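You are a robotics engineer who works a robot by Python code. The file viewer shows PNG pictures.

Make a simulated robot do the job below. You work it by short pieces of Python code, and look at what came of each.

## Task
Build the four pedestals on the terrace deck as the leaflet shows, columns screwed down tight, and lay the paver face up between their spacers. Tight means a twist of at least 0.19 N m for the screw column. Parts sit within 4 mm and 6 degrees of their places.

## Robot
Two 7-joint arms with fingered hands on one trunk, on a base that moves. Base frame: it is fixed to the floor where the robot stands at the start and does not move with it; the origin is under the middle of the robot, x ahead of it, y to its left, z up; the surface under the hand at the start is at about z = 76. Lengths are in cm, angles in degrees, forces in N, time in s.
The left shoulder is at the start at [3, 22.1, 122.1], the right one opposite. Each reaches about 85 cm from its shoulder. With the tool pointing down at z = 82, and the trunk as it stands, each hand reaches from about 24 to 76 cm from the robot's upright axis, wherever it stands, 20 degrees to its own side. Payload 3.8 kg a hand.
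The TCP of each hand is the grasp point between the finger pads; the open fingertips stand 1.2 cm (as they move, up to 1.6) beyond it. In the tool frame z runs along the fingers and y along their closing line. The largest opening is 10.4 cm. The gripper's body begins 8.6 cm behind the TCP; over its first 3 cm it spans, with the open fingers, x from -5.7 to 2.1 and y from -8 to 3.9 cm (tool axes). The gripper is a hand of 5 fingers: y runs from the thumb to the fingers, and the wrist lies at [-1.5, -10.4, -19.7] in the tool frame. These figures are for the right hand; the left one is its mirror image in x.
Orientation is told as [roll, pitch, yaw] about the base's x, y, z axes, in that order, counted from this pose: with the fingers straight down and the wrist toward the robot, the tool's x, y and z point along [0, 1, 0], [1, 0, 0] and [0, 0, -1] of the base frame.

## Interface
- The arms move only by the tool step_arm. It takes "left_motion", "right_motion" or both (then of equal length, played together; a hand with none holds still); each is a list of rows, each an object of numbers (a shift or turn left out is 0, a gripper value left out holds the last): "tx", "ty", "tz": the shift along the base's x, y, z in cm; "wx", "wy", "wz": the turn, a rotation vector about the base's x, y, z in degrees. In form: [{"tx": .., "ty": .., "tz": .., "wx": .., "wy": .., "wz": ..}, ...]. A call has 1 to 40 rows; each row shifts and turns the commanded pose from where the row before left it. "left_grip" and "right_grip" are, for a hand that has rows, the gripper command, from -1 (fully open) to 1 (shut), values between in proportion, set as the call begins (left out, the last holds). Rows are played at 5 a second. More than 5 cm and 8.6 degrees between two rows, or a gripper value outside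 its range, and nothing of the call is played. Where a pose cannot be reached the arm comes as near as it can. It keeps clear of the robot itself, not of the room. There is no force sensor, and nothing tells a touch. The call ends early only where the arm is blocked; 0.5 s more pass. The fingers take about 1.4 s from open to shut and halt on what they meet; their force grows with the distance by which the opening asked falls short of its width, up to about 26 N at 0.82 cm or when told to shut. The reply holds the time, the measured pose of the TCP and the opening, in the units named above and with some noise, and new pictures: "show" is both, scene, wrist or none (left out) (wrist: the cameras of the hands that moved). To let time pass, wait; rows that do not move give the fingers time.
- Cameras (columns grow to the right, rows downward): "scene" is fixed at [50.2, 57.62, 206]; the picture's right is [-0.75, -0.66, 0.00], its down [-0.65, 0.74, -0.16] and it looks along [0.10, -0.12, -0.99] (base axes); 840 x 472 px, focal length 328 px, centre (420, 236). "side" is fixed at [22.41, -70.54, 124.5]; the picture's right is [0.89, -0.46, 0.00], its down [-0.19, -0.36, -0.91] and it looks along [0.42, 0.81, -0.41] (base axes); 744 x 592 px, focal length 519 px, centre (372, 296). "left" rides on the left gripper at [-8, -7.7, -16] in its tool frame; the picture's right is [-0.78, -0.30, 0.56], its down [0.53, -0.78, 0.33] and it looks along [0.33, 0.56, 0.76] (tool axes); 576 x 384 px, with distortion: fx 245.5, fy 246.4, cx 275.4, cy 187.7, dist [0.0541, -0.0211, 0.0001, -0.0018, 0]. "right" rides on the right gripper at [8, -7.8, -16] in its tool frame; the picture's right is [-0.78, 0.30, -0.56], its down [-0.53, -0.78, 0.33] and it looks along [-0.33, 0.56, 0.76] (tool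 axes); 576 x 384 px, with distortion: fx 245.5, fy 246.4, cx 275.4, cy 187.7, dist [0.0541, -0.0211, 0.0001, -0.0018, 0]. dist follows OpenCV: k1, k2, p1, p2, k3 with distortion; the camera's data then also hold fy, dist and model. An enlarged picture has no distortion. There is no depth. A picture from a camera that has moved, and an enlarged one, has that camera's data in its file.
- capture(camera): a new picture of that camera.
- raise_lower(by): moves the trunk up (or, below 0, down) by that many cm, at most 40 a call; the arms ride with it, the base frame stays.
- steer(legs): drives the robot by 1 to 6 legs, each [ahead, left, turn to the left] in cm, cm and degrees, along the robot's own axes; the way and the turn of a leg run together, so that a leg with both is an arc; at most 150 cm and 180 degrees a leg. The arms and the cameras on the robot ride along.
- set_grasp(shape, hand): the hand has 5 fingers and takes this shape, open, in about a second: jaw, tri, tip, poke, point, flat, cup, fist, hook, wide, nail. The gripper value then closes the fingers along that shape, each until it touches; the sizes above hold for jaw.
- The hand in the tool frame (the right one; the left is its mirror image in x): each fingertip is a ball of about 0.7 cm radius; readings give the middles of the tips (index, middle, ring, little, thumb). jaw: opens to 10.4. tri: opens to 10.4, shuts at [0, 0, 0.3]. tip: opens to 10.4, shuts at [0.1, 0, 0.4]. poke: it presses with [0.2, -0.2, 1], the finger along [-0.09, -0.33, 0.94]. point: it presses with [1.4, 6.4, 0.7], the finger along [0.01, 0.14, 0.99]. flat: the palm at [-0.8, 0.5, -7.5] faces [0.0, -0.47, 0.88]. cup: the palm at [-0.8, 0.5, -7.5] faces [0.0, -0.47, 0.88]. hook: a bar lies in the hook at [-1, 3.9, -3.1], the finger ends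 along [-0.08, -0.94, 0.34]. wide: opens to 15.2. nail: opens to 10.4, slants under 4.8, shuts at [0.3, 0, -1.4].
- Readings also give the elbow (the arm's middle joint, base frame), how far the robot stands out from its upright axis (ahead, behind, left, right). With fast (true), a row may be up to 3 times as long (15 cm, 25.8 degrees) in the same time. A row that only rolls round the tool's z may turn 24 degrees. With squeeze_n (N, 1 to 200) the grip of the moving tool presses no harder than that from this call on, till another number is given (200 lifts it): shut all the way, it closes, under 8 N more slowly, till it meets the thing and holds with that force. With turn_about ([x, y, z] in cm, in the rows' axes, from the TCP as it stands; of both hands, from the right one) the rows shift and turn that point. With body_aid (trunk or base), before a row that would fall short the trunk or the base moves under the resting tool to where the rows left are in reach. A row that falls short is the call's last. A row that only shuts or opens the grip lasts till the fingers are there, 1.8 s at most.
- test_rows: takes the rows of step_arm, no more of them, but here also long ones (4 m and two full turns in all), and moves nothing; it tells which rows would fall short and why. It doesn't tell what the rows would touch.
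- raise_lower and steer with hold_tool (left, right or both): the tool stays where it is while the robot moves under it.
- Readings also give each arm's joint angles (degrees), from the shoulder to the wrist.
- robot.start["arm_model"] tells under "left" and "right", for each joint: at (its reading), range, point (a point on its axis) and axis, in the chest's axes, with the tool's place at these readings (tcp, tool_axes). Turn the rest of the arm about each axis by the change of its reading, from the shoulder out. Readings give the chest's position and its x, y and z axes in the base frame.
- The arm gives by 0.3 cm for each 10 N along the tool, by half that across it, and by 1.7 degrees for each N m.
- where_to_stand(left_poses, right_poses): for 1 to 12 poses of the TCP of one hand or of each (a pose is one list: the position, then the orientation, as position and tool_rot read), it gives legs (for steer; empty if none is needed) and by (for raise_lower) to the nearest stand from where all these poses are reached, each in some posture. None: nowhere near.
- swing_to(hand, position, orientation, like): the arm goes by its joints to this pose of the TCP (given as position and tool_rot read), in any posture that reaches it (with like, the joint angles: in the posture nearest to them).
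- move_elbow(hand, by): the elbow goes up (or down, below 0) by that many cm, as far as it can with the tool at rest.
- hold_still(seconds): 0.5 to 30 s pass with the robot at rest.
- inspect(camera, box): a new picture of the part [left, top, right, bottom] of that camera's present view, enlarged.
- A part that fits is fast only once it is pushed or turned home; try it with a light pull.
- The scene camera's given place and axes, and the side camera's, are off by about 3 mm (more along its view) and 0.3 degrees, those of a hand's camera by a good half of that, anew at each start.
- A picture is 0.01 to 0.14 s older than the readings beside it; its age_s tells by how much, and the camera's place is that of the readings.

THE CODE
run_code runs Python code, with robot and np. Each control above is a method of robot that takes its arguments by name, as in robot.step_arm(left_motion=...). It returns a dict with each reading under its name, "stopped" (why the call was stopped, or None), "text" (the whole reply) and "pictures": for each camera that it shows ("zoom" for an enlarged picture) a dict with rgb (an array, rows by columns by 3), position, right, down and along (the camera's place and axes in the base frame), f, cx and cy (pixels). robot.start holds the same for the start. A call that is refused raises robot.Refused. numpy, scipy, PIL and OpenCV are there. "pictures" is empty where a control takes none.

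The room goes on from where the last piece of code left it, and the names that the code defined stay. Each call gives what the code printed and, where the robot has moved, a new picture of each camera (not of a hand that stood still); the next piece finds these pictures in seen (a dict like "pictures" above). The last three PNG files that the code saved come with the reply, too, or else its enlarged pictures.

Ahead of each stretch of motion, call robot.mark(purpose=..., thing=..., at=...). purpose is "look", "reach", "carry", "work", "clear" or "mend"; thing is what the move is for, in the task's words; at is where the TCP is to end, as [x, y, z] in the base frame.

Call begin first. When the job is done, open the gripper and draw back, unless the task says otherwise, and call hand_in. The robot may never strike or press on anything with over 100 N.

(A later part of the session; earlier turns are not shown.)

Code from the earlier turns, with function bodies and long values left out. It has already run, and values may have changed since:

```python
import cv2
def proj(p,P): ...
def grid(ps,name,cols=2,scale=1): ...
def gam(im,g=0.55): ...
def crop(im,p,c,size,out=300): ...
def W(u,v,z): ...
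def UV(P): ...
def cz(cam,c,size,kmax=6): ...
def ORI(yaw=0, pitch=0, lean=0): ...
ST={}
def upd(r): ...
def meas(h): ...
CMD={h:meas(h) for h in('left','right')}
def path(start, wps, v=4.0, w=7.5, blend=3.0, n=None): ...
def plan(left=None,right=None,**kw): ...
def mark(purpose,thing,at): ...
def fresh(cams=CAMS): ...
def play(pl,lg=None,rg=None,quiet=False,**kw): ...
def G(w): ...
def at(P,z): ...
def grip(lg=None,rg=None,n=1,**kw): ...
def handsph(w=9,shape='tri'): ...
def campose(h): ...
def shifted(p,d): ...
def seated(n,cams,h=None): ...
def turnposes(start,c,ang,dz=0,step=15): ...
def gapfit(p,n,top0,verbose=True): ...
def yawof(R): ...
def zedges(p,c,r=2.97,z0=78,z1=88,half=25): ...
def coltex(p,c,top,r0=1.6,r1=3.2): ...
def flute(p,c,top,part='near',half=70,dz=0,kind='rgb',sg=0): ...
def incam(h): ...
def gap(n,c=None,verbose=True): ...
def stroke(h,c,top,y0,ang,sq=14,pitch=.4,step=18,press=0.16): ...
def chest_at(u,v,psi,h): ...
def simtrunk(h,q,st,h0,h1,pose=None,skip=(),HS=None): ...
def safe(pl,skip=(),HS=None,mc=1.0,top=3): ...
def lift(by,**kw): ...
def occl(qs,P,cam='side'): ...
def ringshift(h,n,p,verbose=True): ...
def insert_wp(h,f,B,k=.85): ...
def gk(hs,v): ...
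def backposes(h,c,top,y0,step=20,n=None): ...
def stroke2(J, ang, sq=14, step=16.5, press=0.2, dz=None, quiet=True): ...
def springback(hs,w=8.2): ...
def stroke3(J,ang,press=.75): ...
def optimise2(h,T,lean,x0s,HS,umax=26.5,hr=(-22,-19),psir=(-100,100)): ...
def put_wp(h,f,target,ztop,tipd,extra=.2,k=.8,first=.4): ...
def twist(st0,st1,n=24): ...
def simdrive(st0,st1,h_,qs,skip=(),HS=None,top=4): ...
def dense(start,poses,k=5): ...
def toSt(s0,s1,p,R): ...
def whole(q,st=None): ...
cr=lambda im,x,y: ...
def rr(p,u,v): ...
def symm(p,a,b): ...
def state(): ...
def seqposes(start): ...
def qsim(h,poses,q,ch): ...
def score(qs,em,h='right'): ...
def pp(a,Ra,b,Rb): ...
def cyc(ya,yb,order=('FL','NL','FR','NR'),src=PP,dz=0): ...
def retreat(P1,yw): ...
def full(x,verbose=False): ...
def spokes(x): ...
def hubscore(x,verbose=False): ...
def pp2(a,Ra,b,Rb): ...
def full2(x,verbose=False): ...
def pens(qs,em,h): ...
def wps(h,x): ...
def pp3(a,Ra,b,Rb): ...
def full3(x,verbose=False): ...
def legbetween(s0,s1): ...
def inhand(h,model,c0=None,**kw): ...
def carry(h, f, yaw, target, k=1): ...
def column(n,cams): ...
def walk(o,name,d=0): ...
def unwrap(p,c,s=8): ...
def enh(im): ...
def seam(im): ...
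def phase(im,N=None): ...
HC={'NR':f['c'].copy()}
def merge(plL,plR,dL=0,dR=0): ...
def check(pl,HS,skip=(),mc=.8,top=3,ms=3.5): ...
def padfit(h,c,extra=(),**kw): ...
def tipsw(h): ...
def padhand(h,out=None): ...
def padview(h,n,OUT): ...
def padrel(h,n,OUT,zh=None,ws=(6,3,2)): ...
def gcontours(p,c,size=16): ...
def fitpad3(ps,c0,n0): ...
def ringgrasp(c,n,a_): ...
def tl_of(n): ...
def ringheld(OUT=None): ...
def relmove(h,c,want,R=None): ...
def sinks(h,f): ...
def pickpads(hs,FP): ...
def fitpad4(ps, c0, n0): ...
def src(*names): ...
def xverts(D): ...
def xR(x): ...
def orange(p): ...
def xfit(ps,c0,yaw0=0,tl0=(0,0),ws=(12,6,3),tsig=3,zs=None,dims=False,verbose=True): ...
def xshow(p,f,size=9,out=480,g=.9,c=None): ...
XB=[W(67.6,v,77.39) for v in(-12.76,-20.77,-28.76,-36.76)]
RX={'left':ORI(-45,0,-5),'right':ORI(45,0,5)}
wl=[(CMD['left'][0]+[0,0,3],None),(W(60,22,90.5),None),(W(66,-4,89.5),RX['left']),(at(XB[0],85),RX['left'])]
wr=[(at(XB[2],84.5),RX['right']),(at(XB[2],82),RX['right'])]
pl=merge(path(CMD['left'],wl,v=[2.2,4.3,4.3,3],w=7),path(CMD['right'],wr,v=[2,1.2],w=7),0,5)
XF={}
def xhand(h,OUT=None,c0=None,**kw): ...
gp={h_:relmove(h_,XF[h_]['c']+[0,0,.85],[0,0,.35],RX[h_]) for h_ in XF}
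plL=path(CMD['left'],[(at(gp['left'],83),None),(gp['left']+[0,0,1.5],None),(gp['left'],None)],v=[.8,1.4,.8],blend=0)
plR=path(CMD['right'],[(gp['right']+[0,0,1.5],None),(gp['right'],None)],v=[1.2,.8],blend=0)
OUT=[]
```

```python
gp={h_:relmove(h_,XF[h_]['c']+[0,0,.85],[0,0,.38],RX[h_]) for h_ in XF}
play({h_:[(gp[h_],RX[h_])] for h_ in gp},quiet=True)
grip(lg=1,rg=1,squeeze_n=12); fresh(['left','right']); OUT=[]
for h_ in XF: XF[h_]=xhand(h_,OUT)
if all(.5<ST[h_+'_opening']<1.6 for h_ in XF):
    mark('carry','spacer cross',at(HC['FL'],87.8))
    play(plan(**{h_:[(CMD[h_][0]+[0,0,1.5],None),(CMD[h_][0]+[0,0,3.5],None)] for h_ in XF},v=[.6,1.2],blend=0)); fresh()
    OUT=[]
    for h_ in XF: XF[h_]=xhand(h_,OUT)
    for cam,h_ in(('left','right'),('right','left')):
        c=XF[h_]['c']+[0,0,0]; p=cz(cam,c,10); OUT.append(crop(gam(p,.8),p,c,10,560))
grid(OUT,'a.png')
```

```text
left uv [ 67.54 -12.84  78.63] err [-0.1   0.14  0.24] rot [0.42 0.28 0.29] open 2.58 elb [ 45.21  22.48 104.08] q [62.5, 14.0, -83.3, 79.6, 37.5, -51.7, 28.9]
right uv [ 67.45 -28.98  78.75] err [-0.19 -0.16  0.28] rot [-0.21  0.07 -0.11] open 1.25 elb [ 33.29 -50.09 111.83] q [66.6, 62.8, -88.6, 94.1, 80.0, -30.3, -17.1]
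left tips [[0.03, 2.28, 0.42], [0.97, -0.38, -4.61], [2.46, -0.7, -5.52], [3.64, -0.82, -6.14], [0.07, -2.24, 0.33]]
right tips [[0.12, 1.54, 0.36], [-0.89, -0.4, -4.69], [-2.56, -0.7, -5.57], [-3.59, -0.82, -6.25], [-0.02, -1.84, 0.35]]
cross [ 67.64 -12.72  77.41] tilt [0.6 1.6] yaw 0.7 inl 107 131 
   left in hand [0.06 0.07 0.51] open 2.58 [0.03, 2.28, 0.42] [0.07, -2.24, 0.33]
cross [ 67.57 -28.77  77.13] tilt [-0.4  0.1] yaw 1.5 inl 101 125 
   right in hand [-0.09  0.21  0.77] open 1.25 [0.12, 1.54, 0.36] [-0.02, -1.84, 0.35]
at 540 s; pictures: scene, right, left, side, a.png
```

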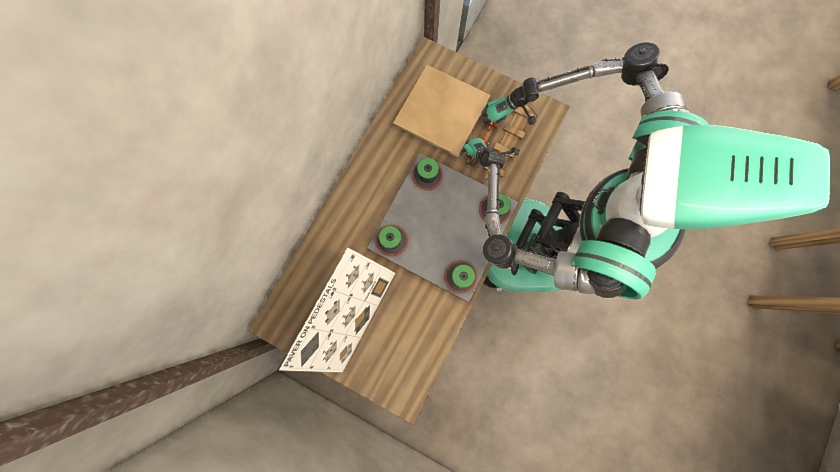

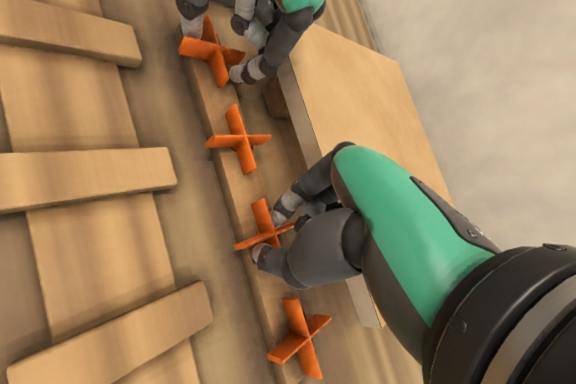

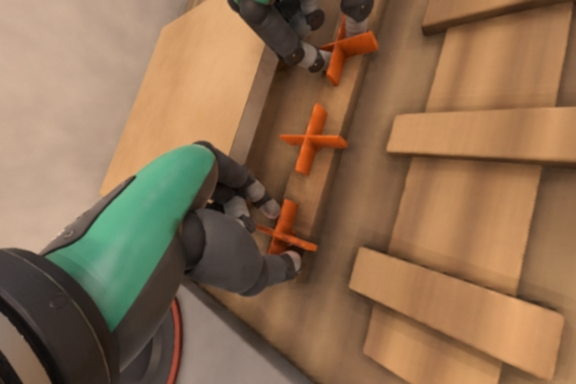

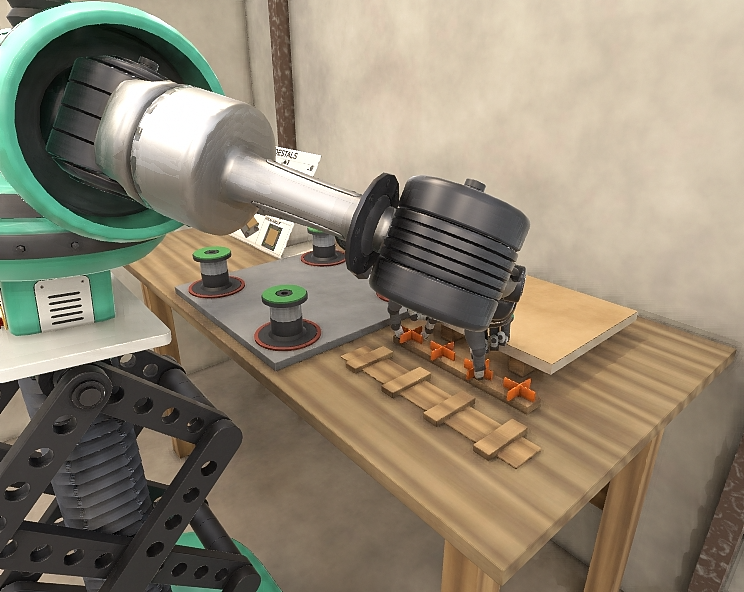

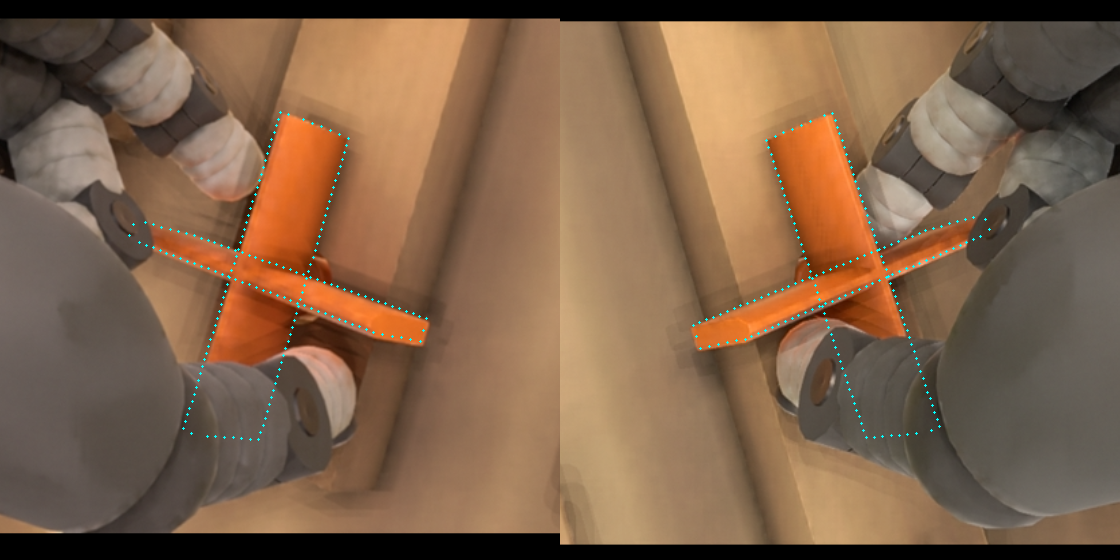

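```python
fresh(); OUT=[]
for cam,h_ in(('left','right'),('right','left'),('side','left'),('side','right')):
    c=XF[h_]['c']+[0,0,1.5]; p=cz(cam,c,9); OUT.append(crop(gam(p,.7),p,c,9,700))
grid(OUT,'a.png')
r=robot.hold_still(seconds=.5) if False else None
print({h_:UV(tipsw(h_)[[0,4]]) if False else [UV(t) for t in tipsw(h_)[[0,4]]] for h_ in XF})
print([k for k in ST])
```

```text
{'left': [array([ 69.21, -14.4 ,  78.19]), array([ 66.02, -11.2 ,  78.33])], 'right': [array([ 68.48, -27.83,  78.38]), array([ 66.18, -30.32,  78.41])]}
['stopped', 'clock', 'left_position', 'left_tool_rot', 'left_opening', 'left_shape', 'left_fingertips', 'left_joint angles', 'left_elbow', 'right_position', 'right_tool_rot', 'right_opening', 'right_shape', 'right_fingertips', 'right_joint angles', 'right_elbow', 'trunk travel left (down, up)', 'robot x, y, heading', 'stands out', 'chest position', 'chest axes', "left joints allow a turn about the tool's z of", "right joints allow a turn about the tool's z of", 'cut short', 'stopped (right hand)', 'stopped in row 2 (right hand)']
at 540 s; pictures: a.png
```

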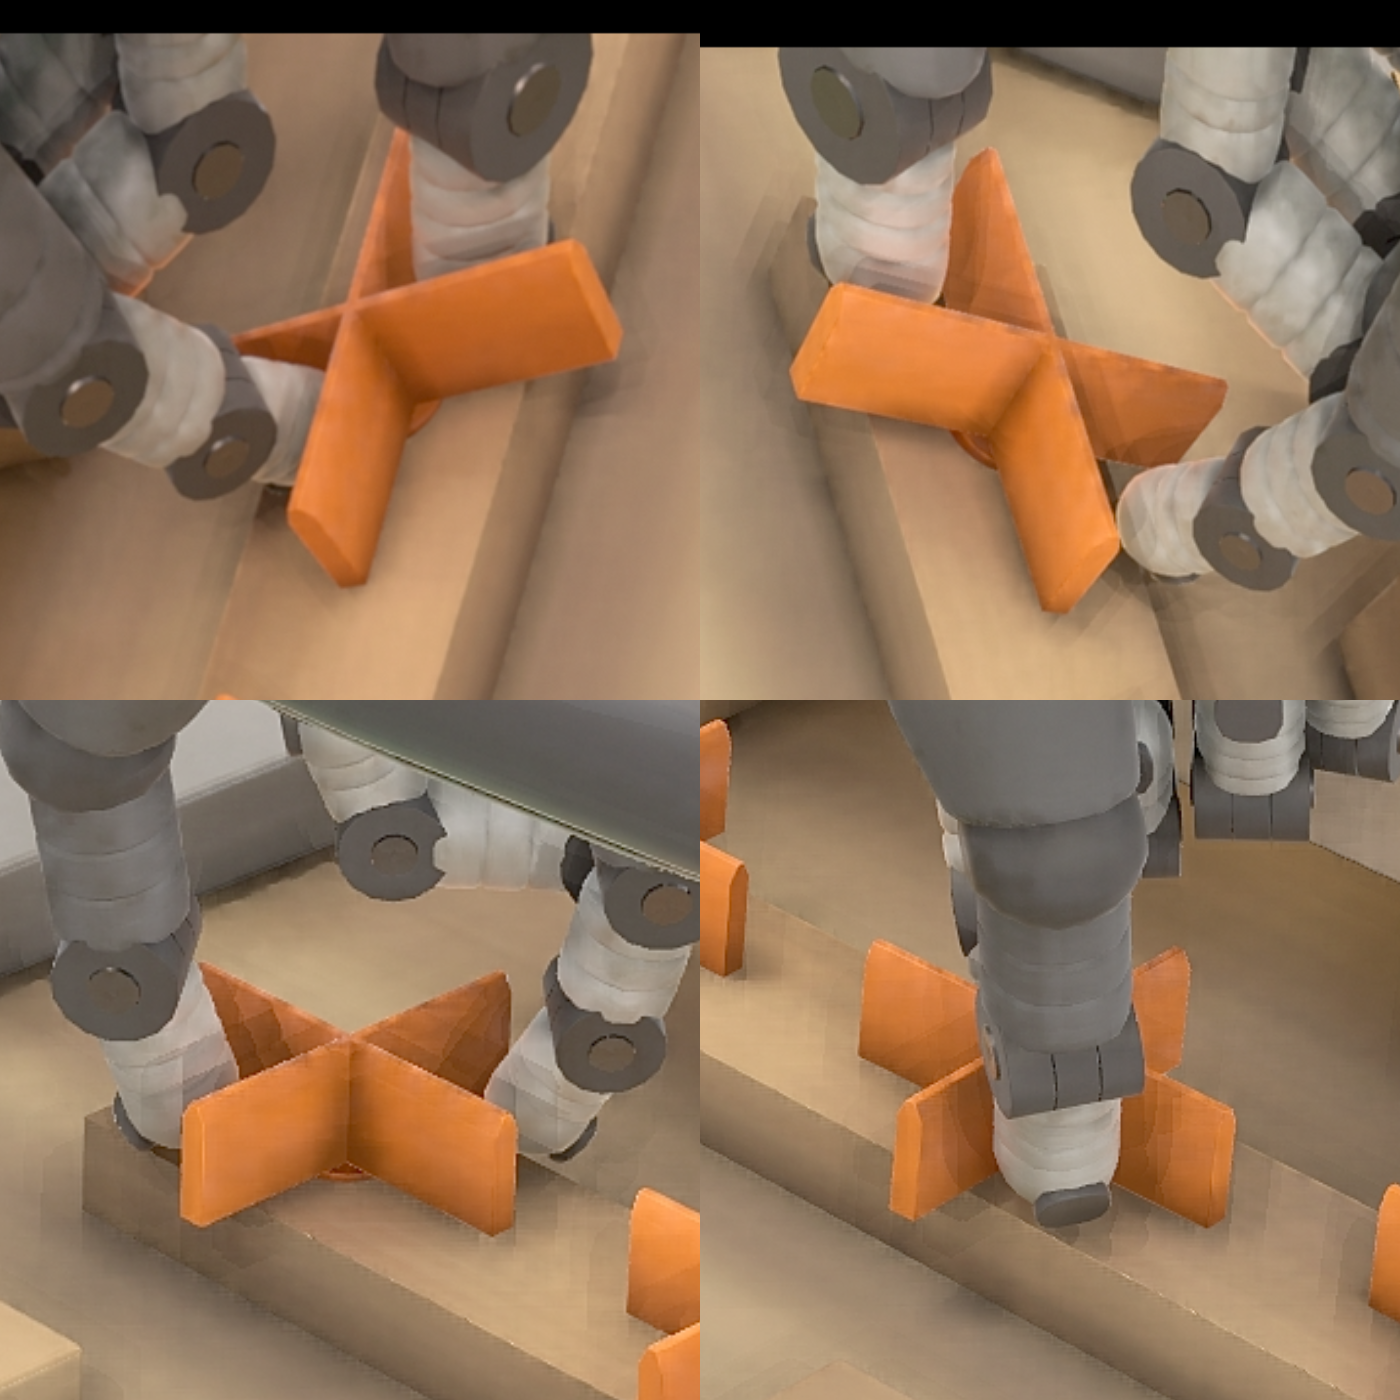

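```python
mark('reach','spacer cross',CMD['left'][0]+[0,0,.4])
play({h_:[(CMD[h_][0]+[0,0,.4],RX[h_])]*4 for h_ in XF}); fresh(); OUT=[]
for h_ in XF: XF[h_]=xhand(h_,OUT,c0=at(XF[h_]['c'],77.45))
for cam,h_ in(('side','left'),('right','left')):
    c=XF[h_]['c']+[0,0,1.5]; p=cz(cam,c,9); OUT.append(crop(gam(p,.7),p,c,9,560))
grid(OUT,'a.png')
```

```text
left uv [ 67.54 -12.76  78.82] err [-0.1   0.23  0.03] rot [0.42 0.14 0.19] open 1.47 elb [ 45.14  23.43 104.17] q [62.5, 14.4, -83.2, 80.4, 37.4, -51.8, 29.1]
right uv [ 67.47 -28.8   79.04] err [-0.17  0.02  0.17] rot [-0.21 -0.21 -0.11] open 0.61 elb [ 33.29 -50.09 111.83] q [66.7, 63.0, -88.3, 94.4, 80.1, -30.4, -17.1]
cross [ 67.52 -12.89  77.71] tilt [4.7 8.6] yaw -4.8 inl 93 118 
   left in hand [-0.14  0.27  0.15] open 1.47 [-0.13, 1.21, 0.3] [-0.02, -0.79, 0.26]
cross [ 67.4  -28.68  77.66] tilt [-2.5  1.4] yaw 1.8 inl 88 130 
   right in hand [ 0.07 -0.03  0.34] open 0.61 [0.1, 1.02, 0.4] [0.02, -1.08, 0.28]
at 542 s; pictures: scene, left, side, a.png
```

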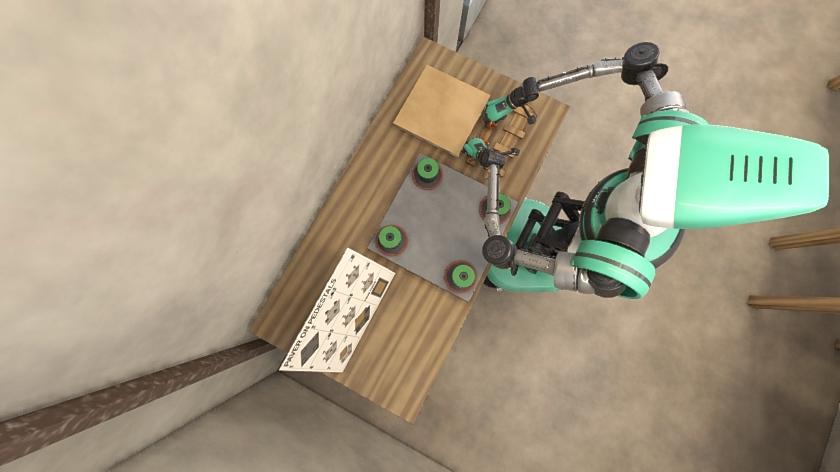

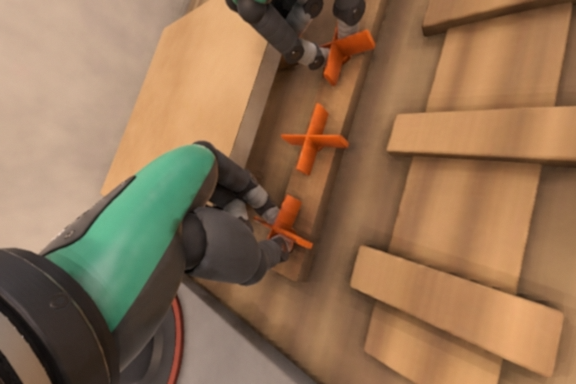

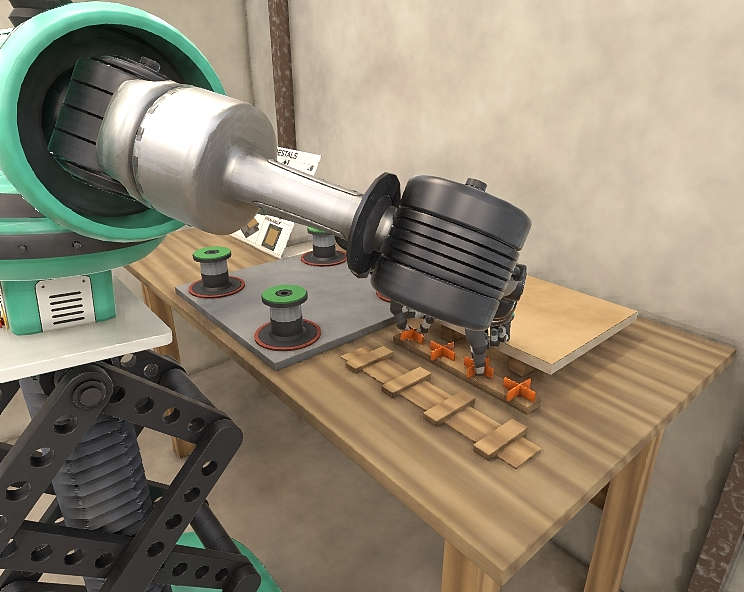

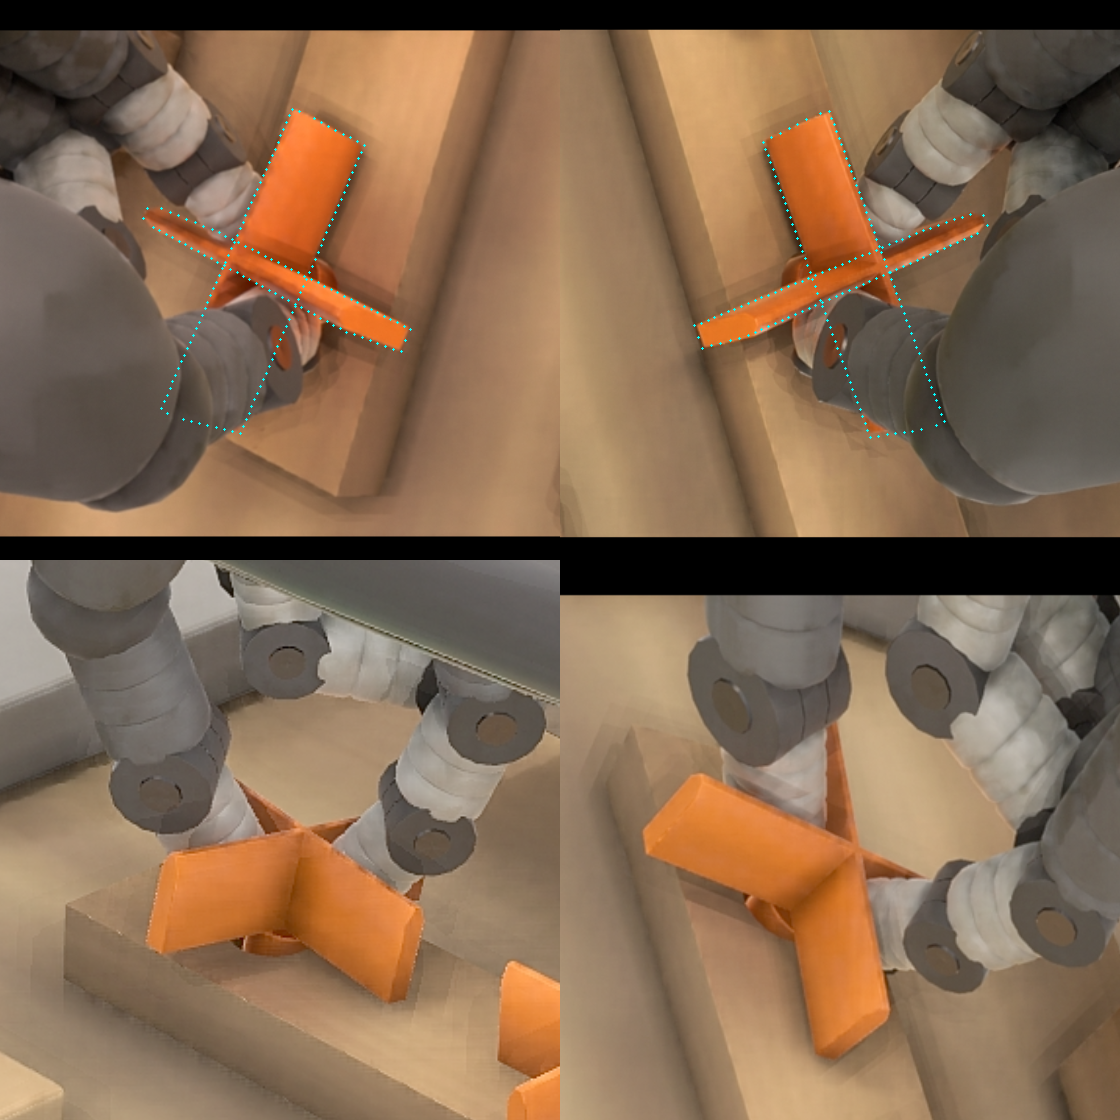

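```python
h='left'; mark('mend','spacer cross',CMD[h][0]+[0,0,.1])
play({h:[(CMD[h][0]+[0,0,.12],RX[h])]*3},lg=G(2.2)); fresh([h]); OUT=[]
f=xhand(h,OUT,c0=at(XB[0],77.4),ws=(20,10,5,3))
if np.degrees(np.linalg.norm(f['tl']))<3.5 and np.linalg.norm(f['ci'][:2])<.2:
    grip(lg=1,squeeze_n=10); fresh([h]); XF[h]=xhand(h,OUT,c0=f['c'])
grid(OUT,'a.png')
```

```text
left uv [ 67.73 -12.89  78.86] err [ 0.08  0.1  -0.05] rot [0.42 0.14 0.19] open 1.96 elb [ 45.02  22.85 103.99] q [62.6, 14.4, -83.1, 80.4, 37.3, -51.9, 29.1]
cross [ 67.49 -12.87  77.83] tilt [5.8 9. ] yaw -4.1 inl 94 121 
   left in hand [-0.13  0.17  0.23] open 1.96 [-0.06, 1.49, 0.21] [0.09, -1.25, 0.17]
at 543 s; pictures: scene, left, side, a.png
```

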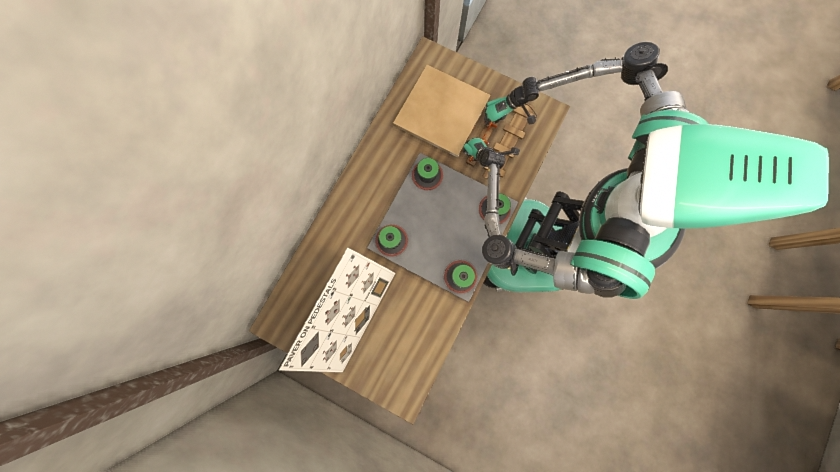

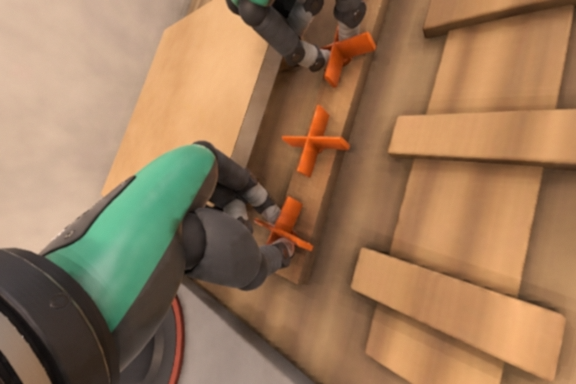

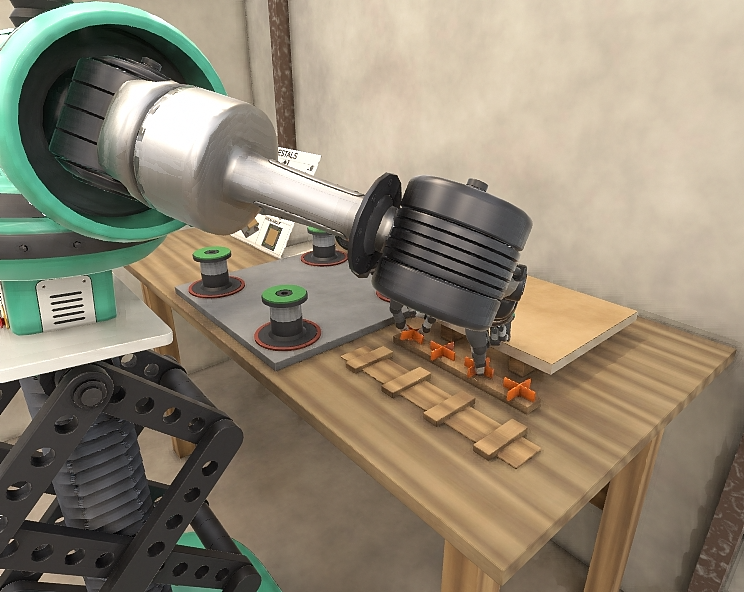

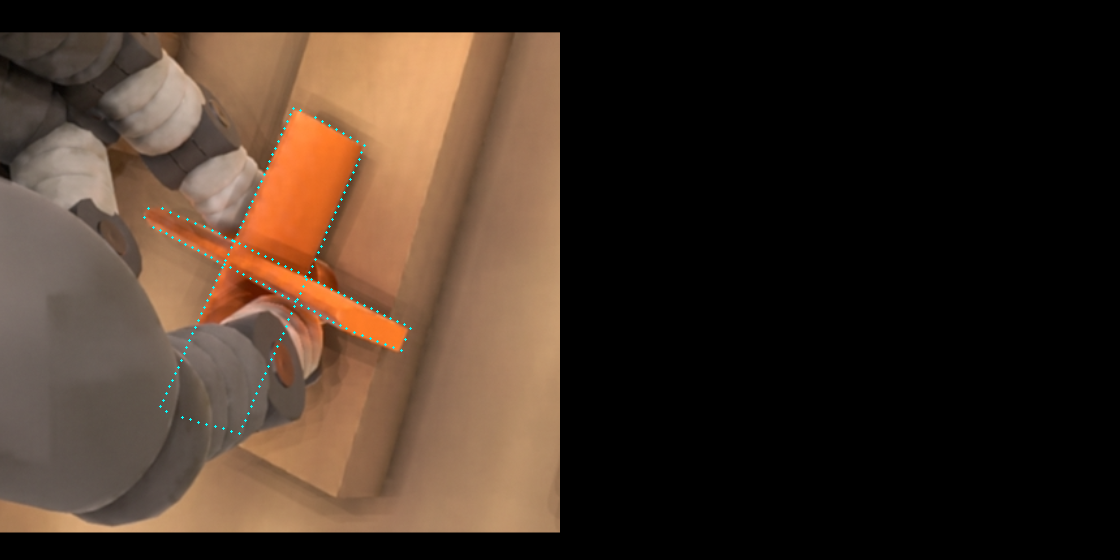

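```python
r=robot.capture(camera='side'); print(r['text'][:1500]); fresh(); OUT=[]
for cam,h_ in(('side','left'),('right','left'),('left','left'),('scene','left')):
    c=XB[0]+[0,0,1.2]; p=cz(cam,c,7); OUT.append(crop(gam(p,.7),p,c,7,700))
grid(OUT,'a.png')
```

```text
taken
at 543 s; pictures: a.png
```

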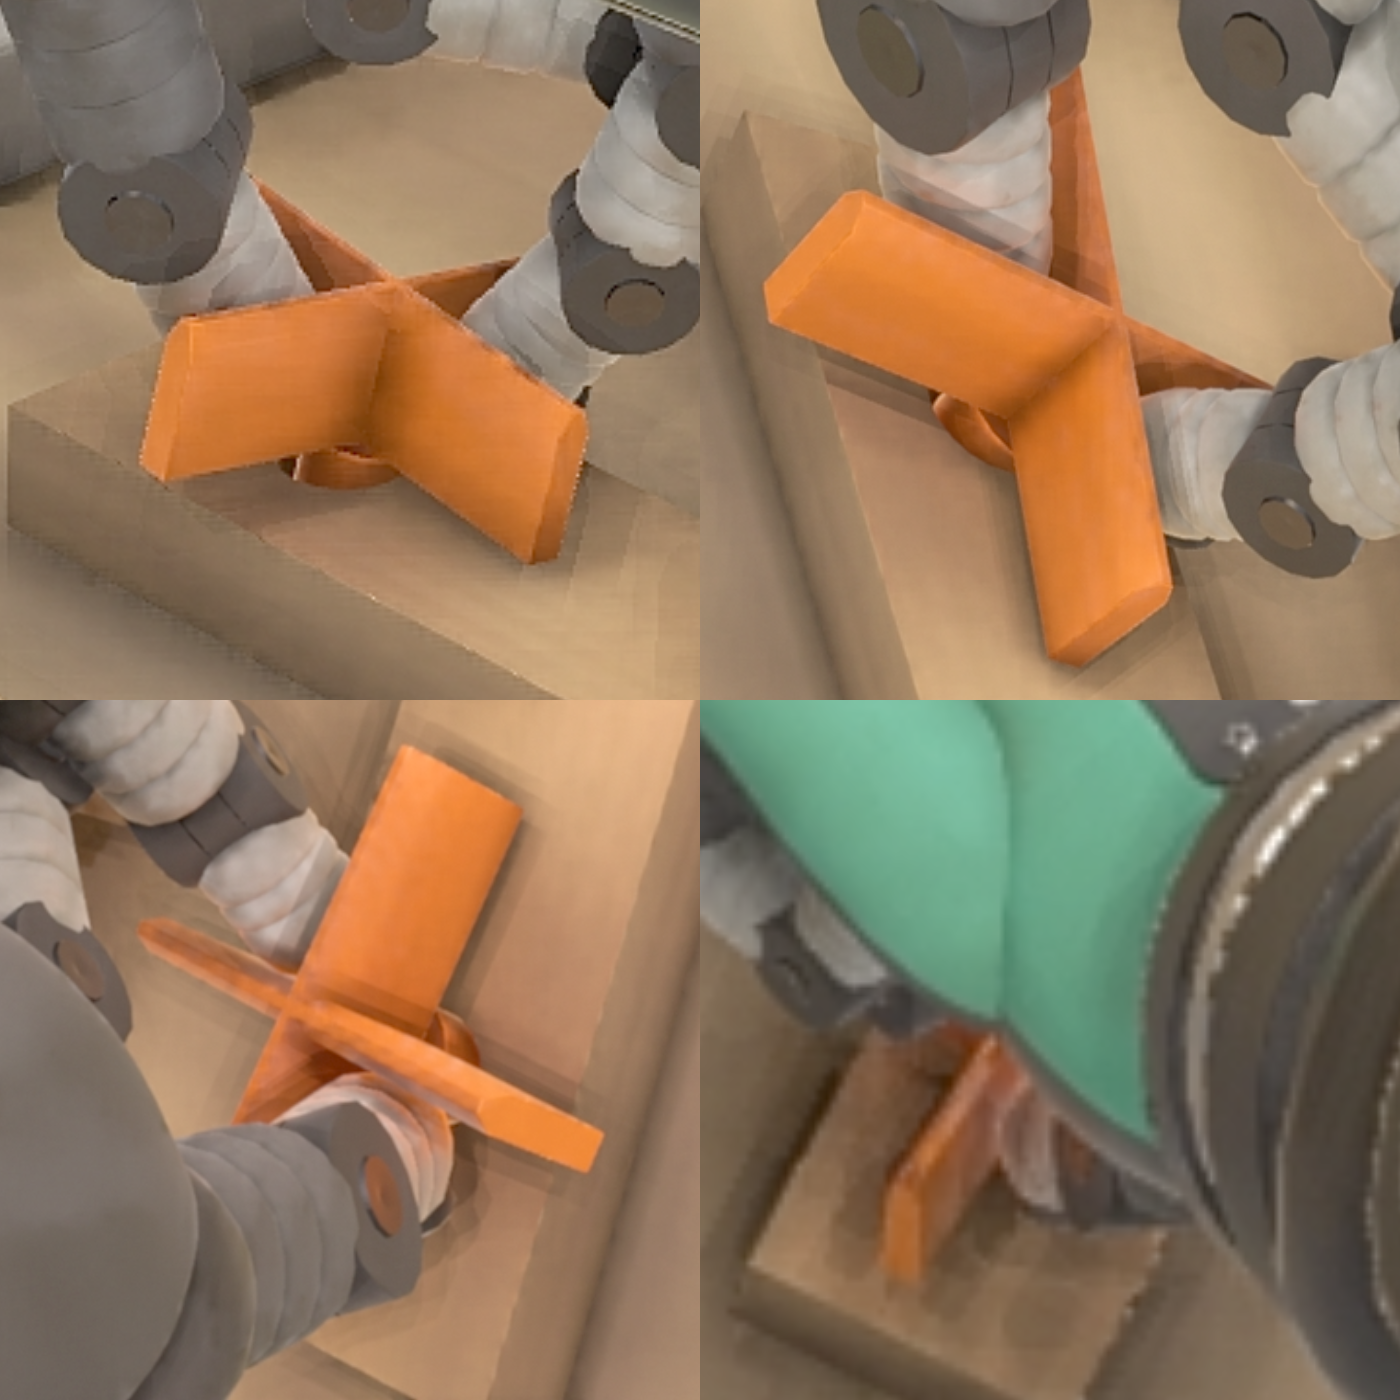

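```python
grip(lg=G(3.4)); fresh([h]); OUT=[]
f=xhand(h,OUT,c0=at(XB[0],77.5),ws=(25,12,6,3))
p=cz('side',XB[0]+[0,0,1.2],8); OUT.append(crop(gam(p,.7),p,XB[0]+[0,0,1.2],8,560))
grid(OUT,'a.png')
```

```text
left uv [ 67.72 -12.89  78.85] err [ 0.07  0.1  -0.06] rot [0.42 0.14 0.19] open 3.66 elb [ 45.02  22.85 103.99] q [62.5, 14.4, -83.1, 80.4, 37.3, -51.9, 29.1]
left tips [[0.03, 2.41, 0.43], [0.85, -0.5, -4.75], [2.51, -0.69, -5.53], [3.63, -0.82, -6.21], [-0.07, -2.6, 0.31]]
cross [ 67.62 -12.85  77.34] tilt [-0.1  1.7] yaw -2.0 inl 124 146 
   left in hand [-0.07  0.13  0.7 ] open 3.66 [0.03, 2.41, 0.43] [-0.07, -2.6, 0.31]
at 544 s; pictures: scene, left, side, a.png
```

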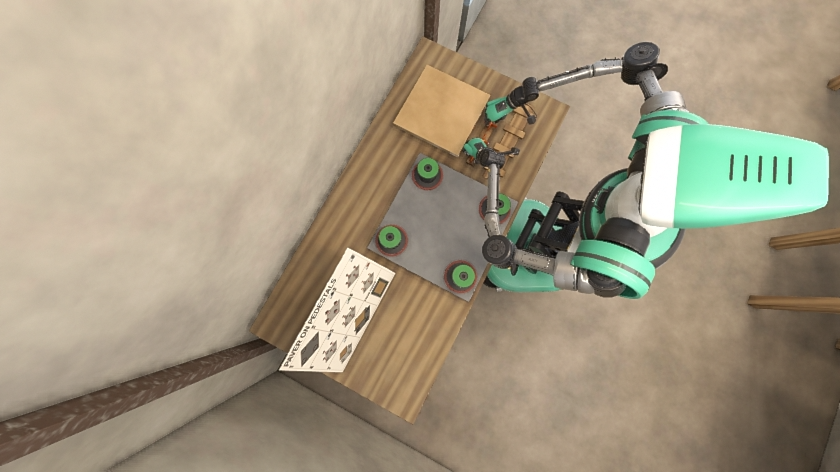

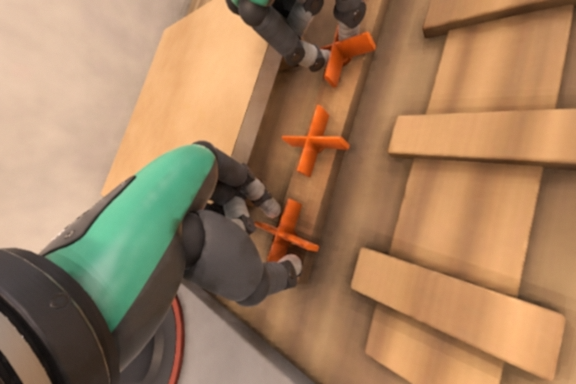

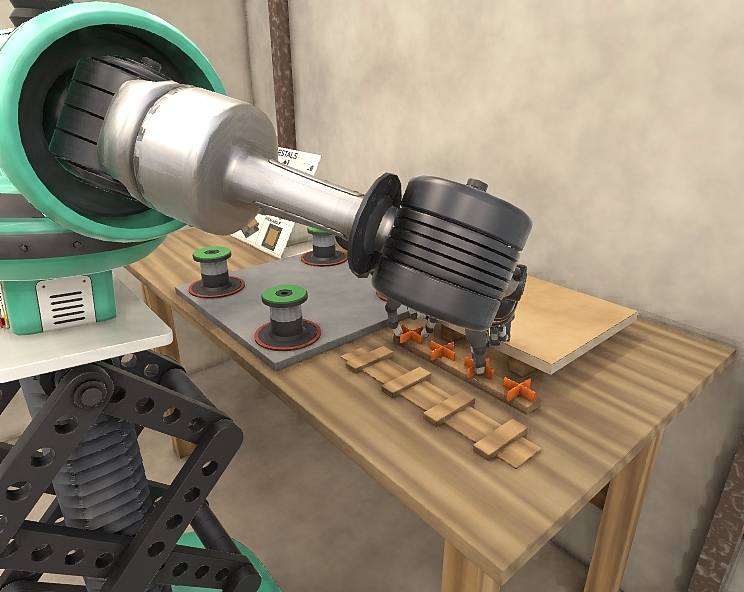

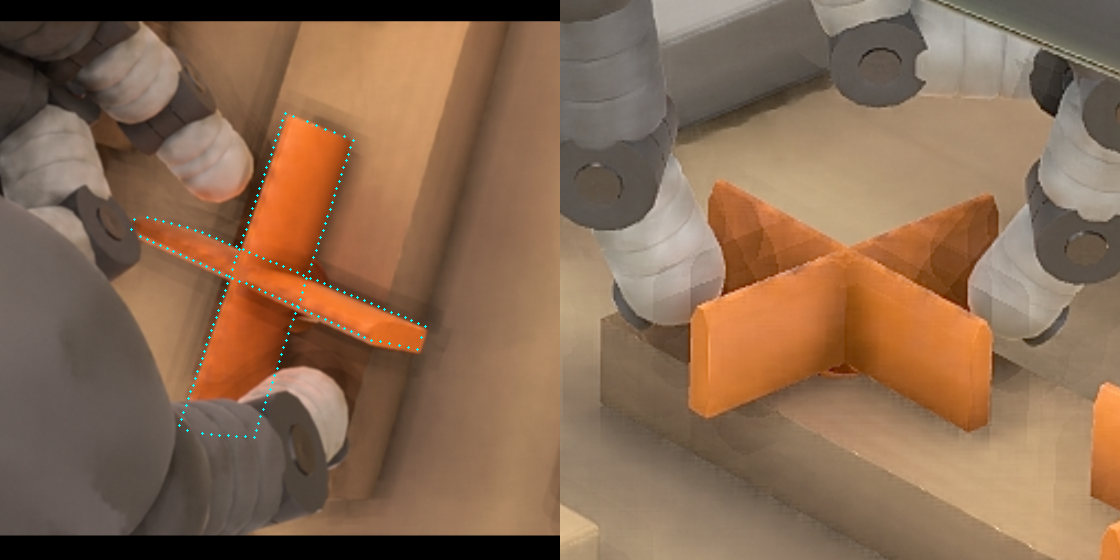

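```python
gp=relmove(h,f['c']+[0,0,.85],[0,-.02,.66],RX[h]); print(UV(gp-CMD[h][0]))
mark('reach','spacer cross',gp)
play({h:[(gp,RX[h])]*6},lg=1,squeeze_n=7); fresh(); OUT=[]
XF[h]=xhand(h,OUT,c0=f['c'])
p=cz('side',XB[0]+[0,0,1.2],8); OUT.append(crop(gam(p,.7),p,XB[0]+[0,0,1.2],8,560))
grid(OUT,'a.png')
```

```text
[ 0.03 -0.15 -0.04]
left uv [ 67.69 -13.04  78.94] err [0.02 0.09 0.07] rot [0.42 0.14 0.19] open 0.89 elb [ 45.11  22.91 104.06] q [62.6, 14.0, -83.1, 80.0, 37.4, -51.8, 29.0]
cross [ 67.57 -12.85  77.37] tilt [0.4 0.5] yaw -2.5 inl 105 128 
   left in hand [-0.02 -0.17  0.71] open 0.89 [-0.1, 0.75, 0.49] [0.0, -1.63, 0.32]
at 546 s; pictures: scene, left, side, a.png
```

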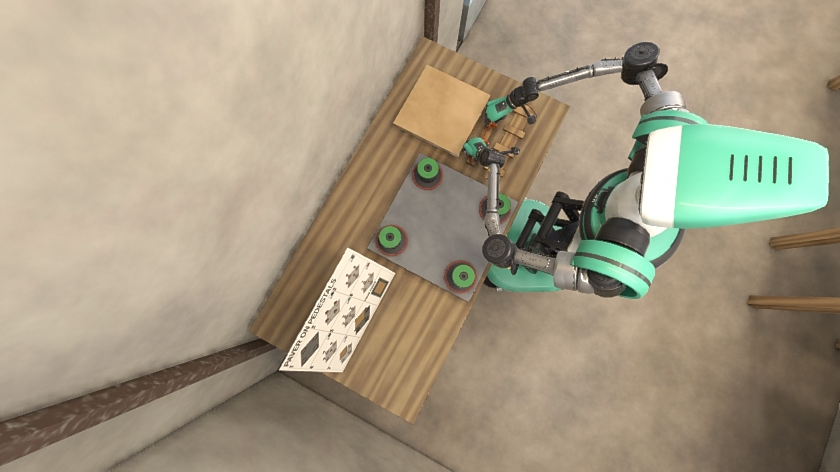

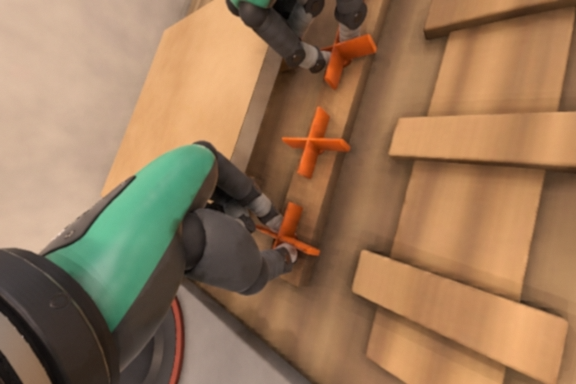

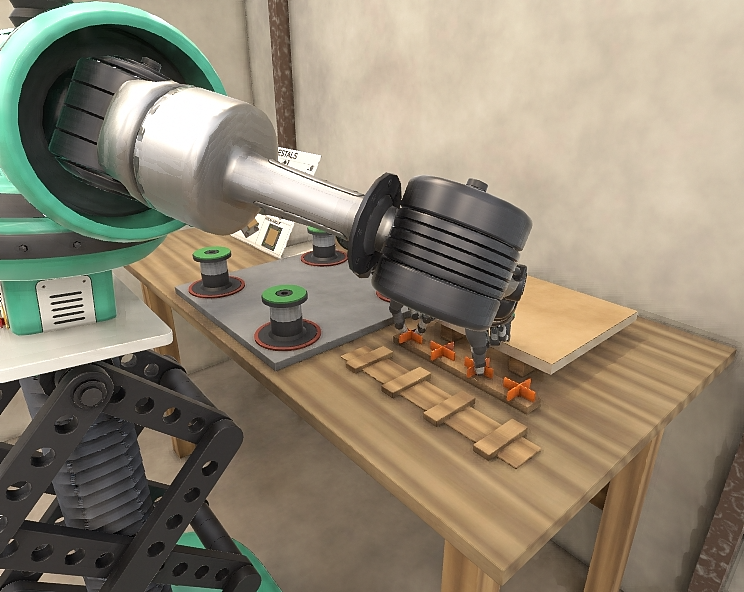

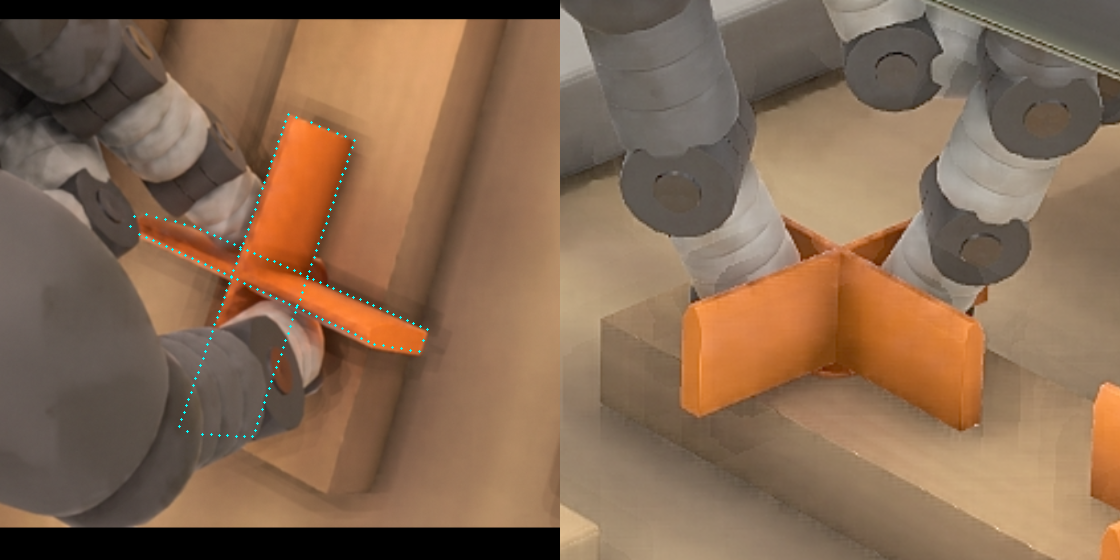

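```python
mark('carry','spacer cross',at(HC['FL'],87.9))
play(plan(**{h_:[(CMD[h_][0]+[0,0,1.4],None),(CMD[h_][0]+[0,0,3.5],None)] for h_ in XF},v=[.6,1.2],blend=0)); fresh(); OUT=[]
for h_ in XF: XF[h_]=xhand(h_,OUT,c0=XF[h_]['c']+[0,0,3.5],ws=(20,10,5,3))
for cam,h_ in(('side','left'),('side','right')):
    c=XF[h_]['c']+[0,0,0]; p=cz(cam,c,10); OUT.append(crop(gam(p,.8),p,c,10,560))
grid(OUT,'a.png')
```

```text
left uv [ 67.69 -13.14  82.36] err [ 0.02  0.   -0.01] rot [0.42 0.14 0.19] open 0.71 elb [ 45.85  23.59 105.83] q [65.7, 15.2, -82.3, 83.8, 40.1, -55.4, 29.4]
right uv [ 67.5  -28.84  82.51] err [-0.14 -0.02  0.14] rot [-0.07 -0.07 -0.11] open 0.62 elb [ 32.64 -50.76 113.23] q [69.1, 65.5, -86.3, 98.2, 80.7, -34.6, -15.9]
cross [ 67.63 -13.06  80.86] tilt [-0.3  1.7] yaw -4.0 inl 105 127 
   left in hand [-0.15 -0.06  0.61] open 0.71 [-0.18, 0.88, 0.4] [0.03, -1.32, 0.34]
cross [ 67.64 -28.73  81.2 ] tilt [-0.8  0.1] yaw 1.4 inl 89 132 
   right in hand [0.04 0.04 0.45] open 0.62 [0.1, 1.02, 0.4] [0.02, -1.08, 0.28]
at 547 s; pictures: scene, right, left, side, a.png
```

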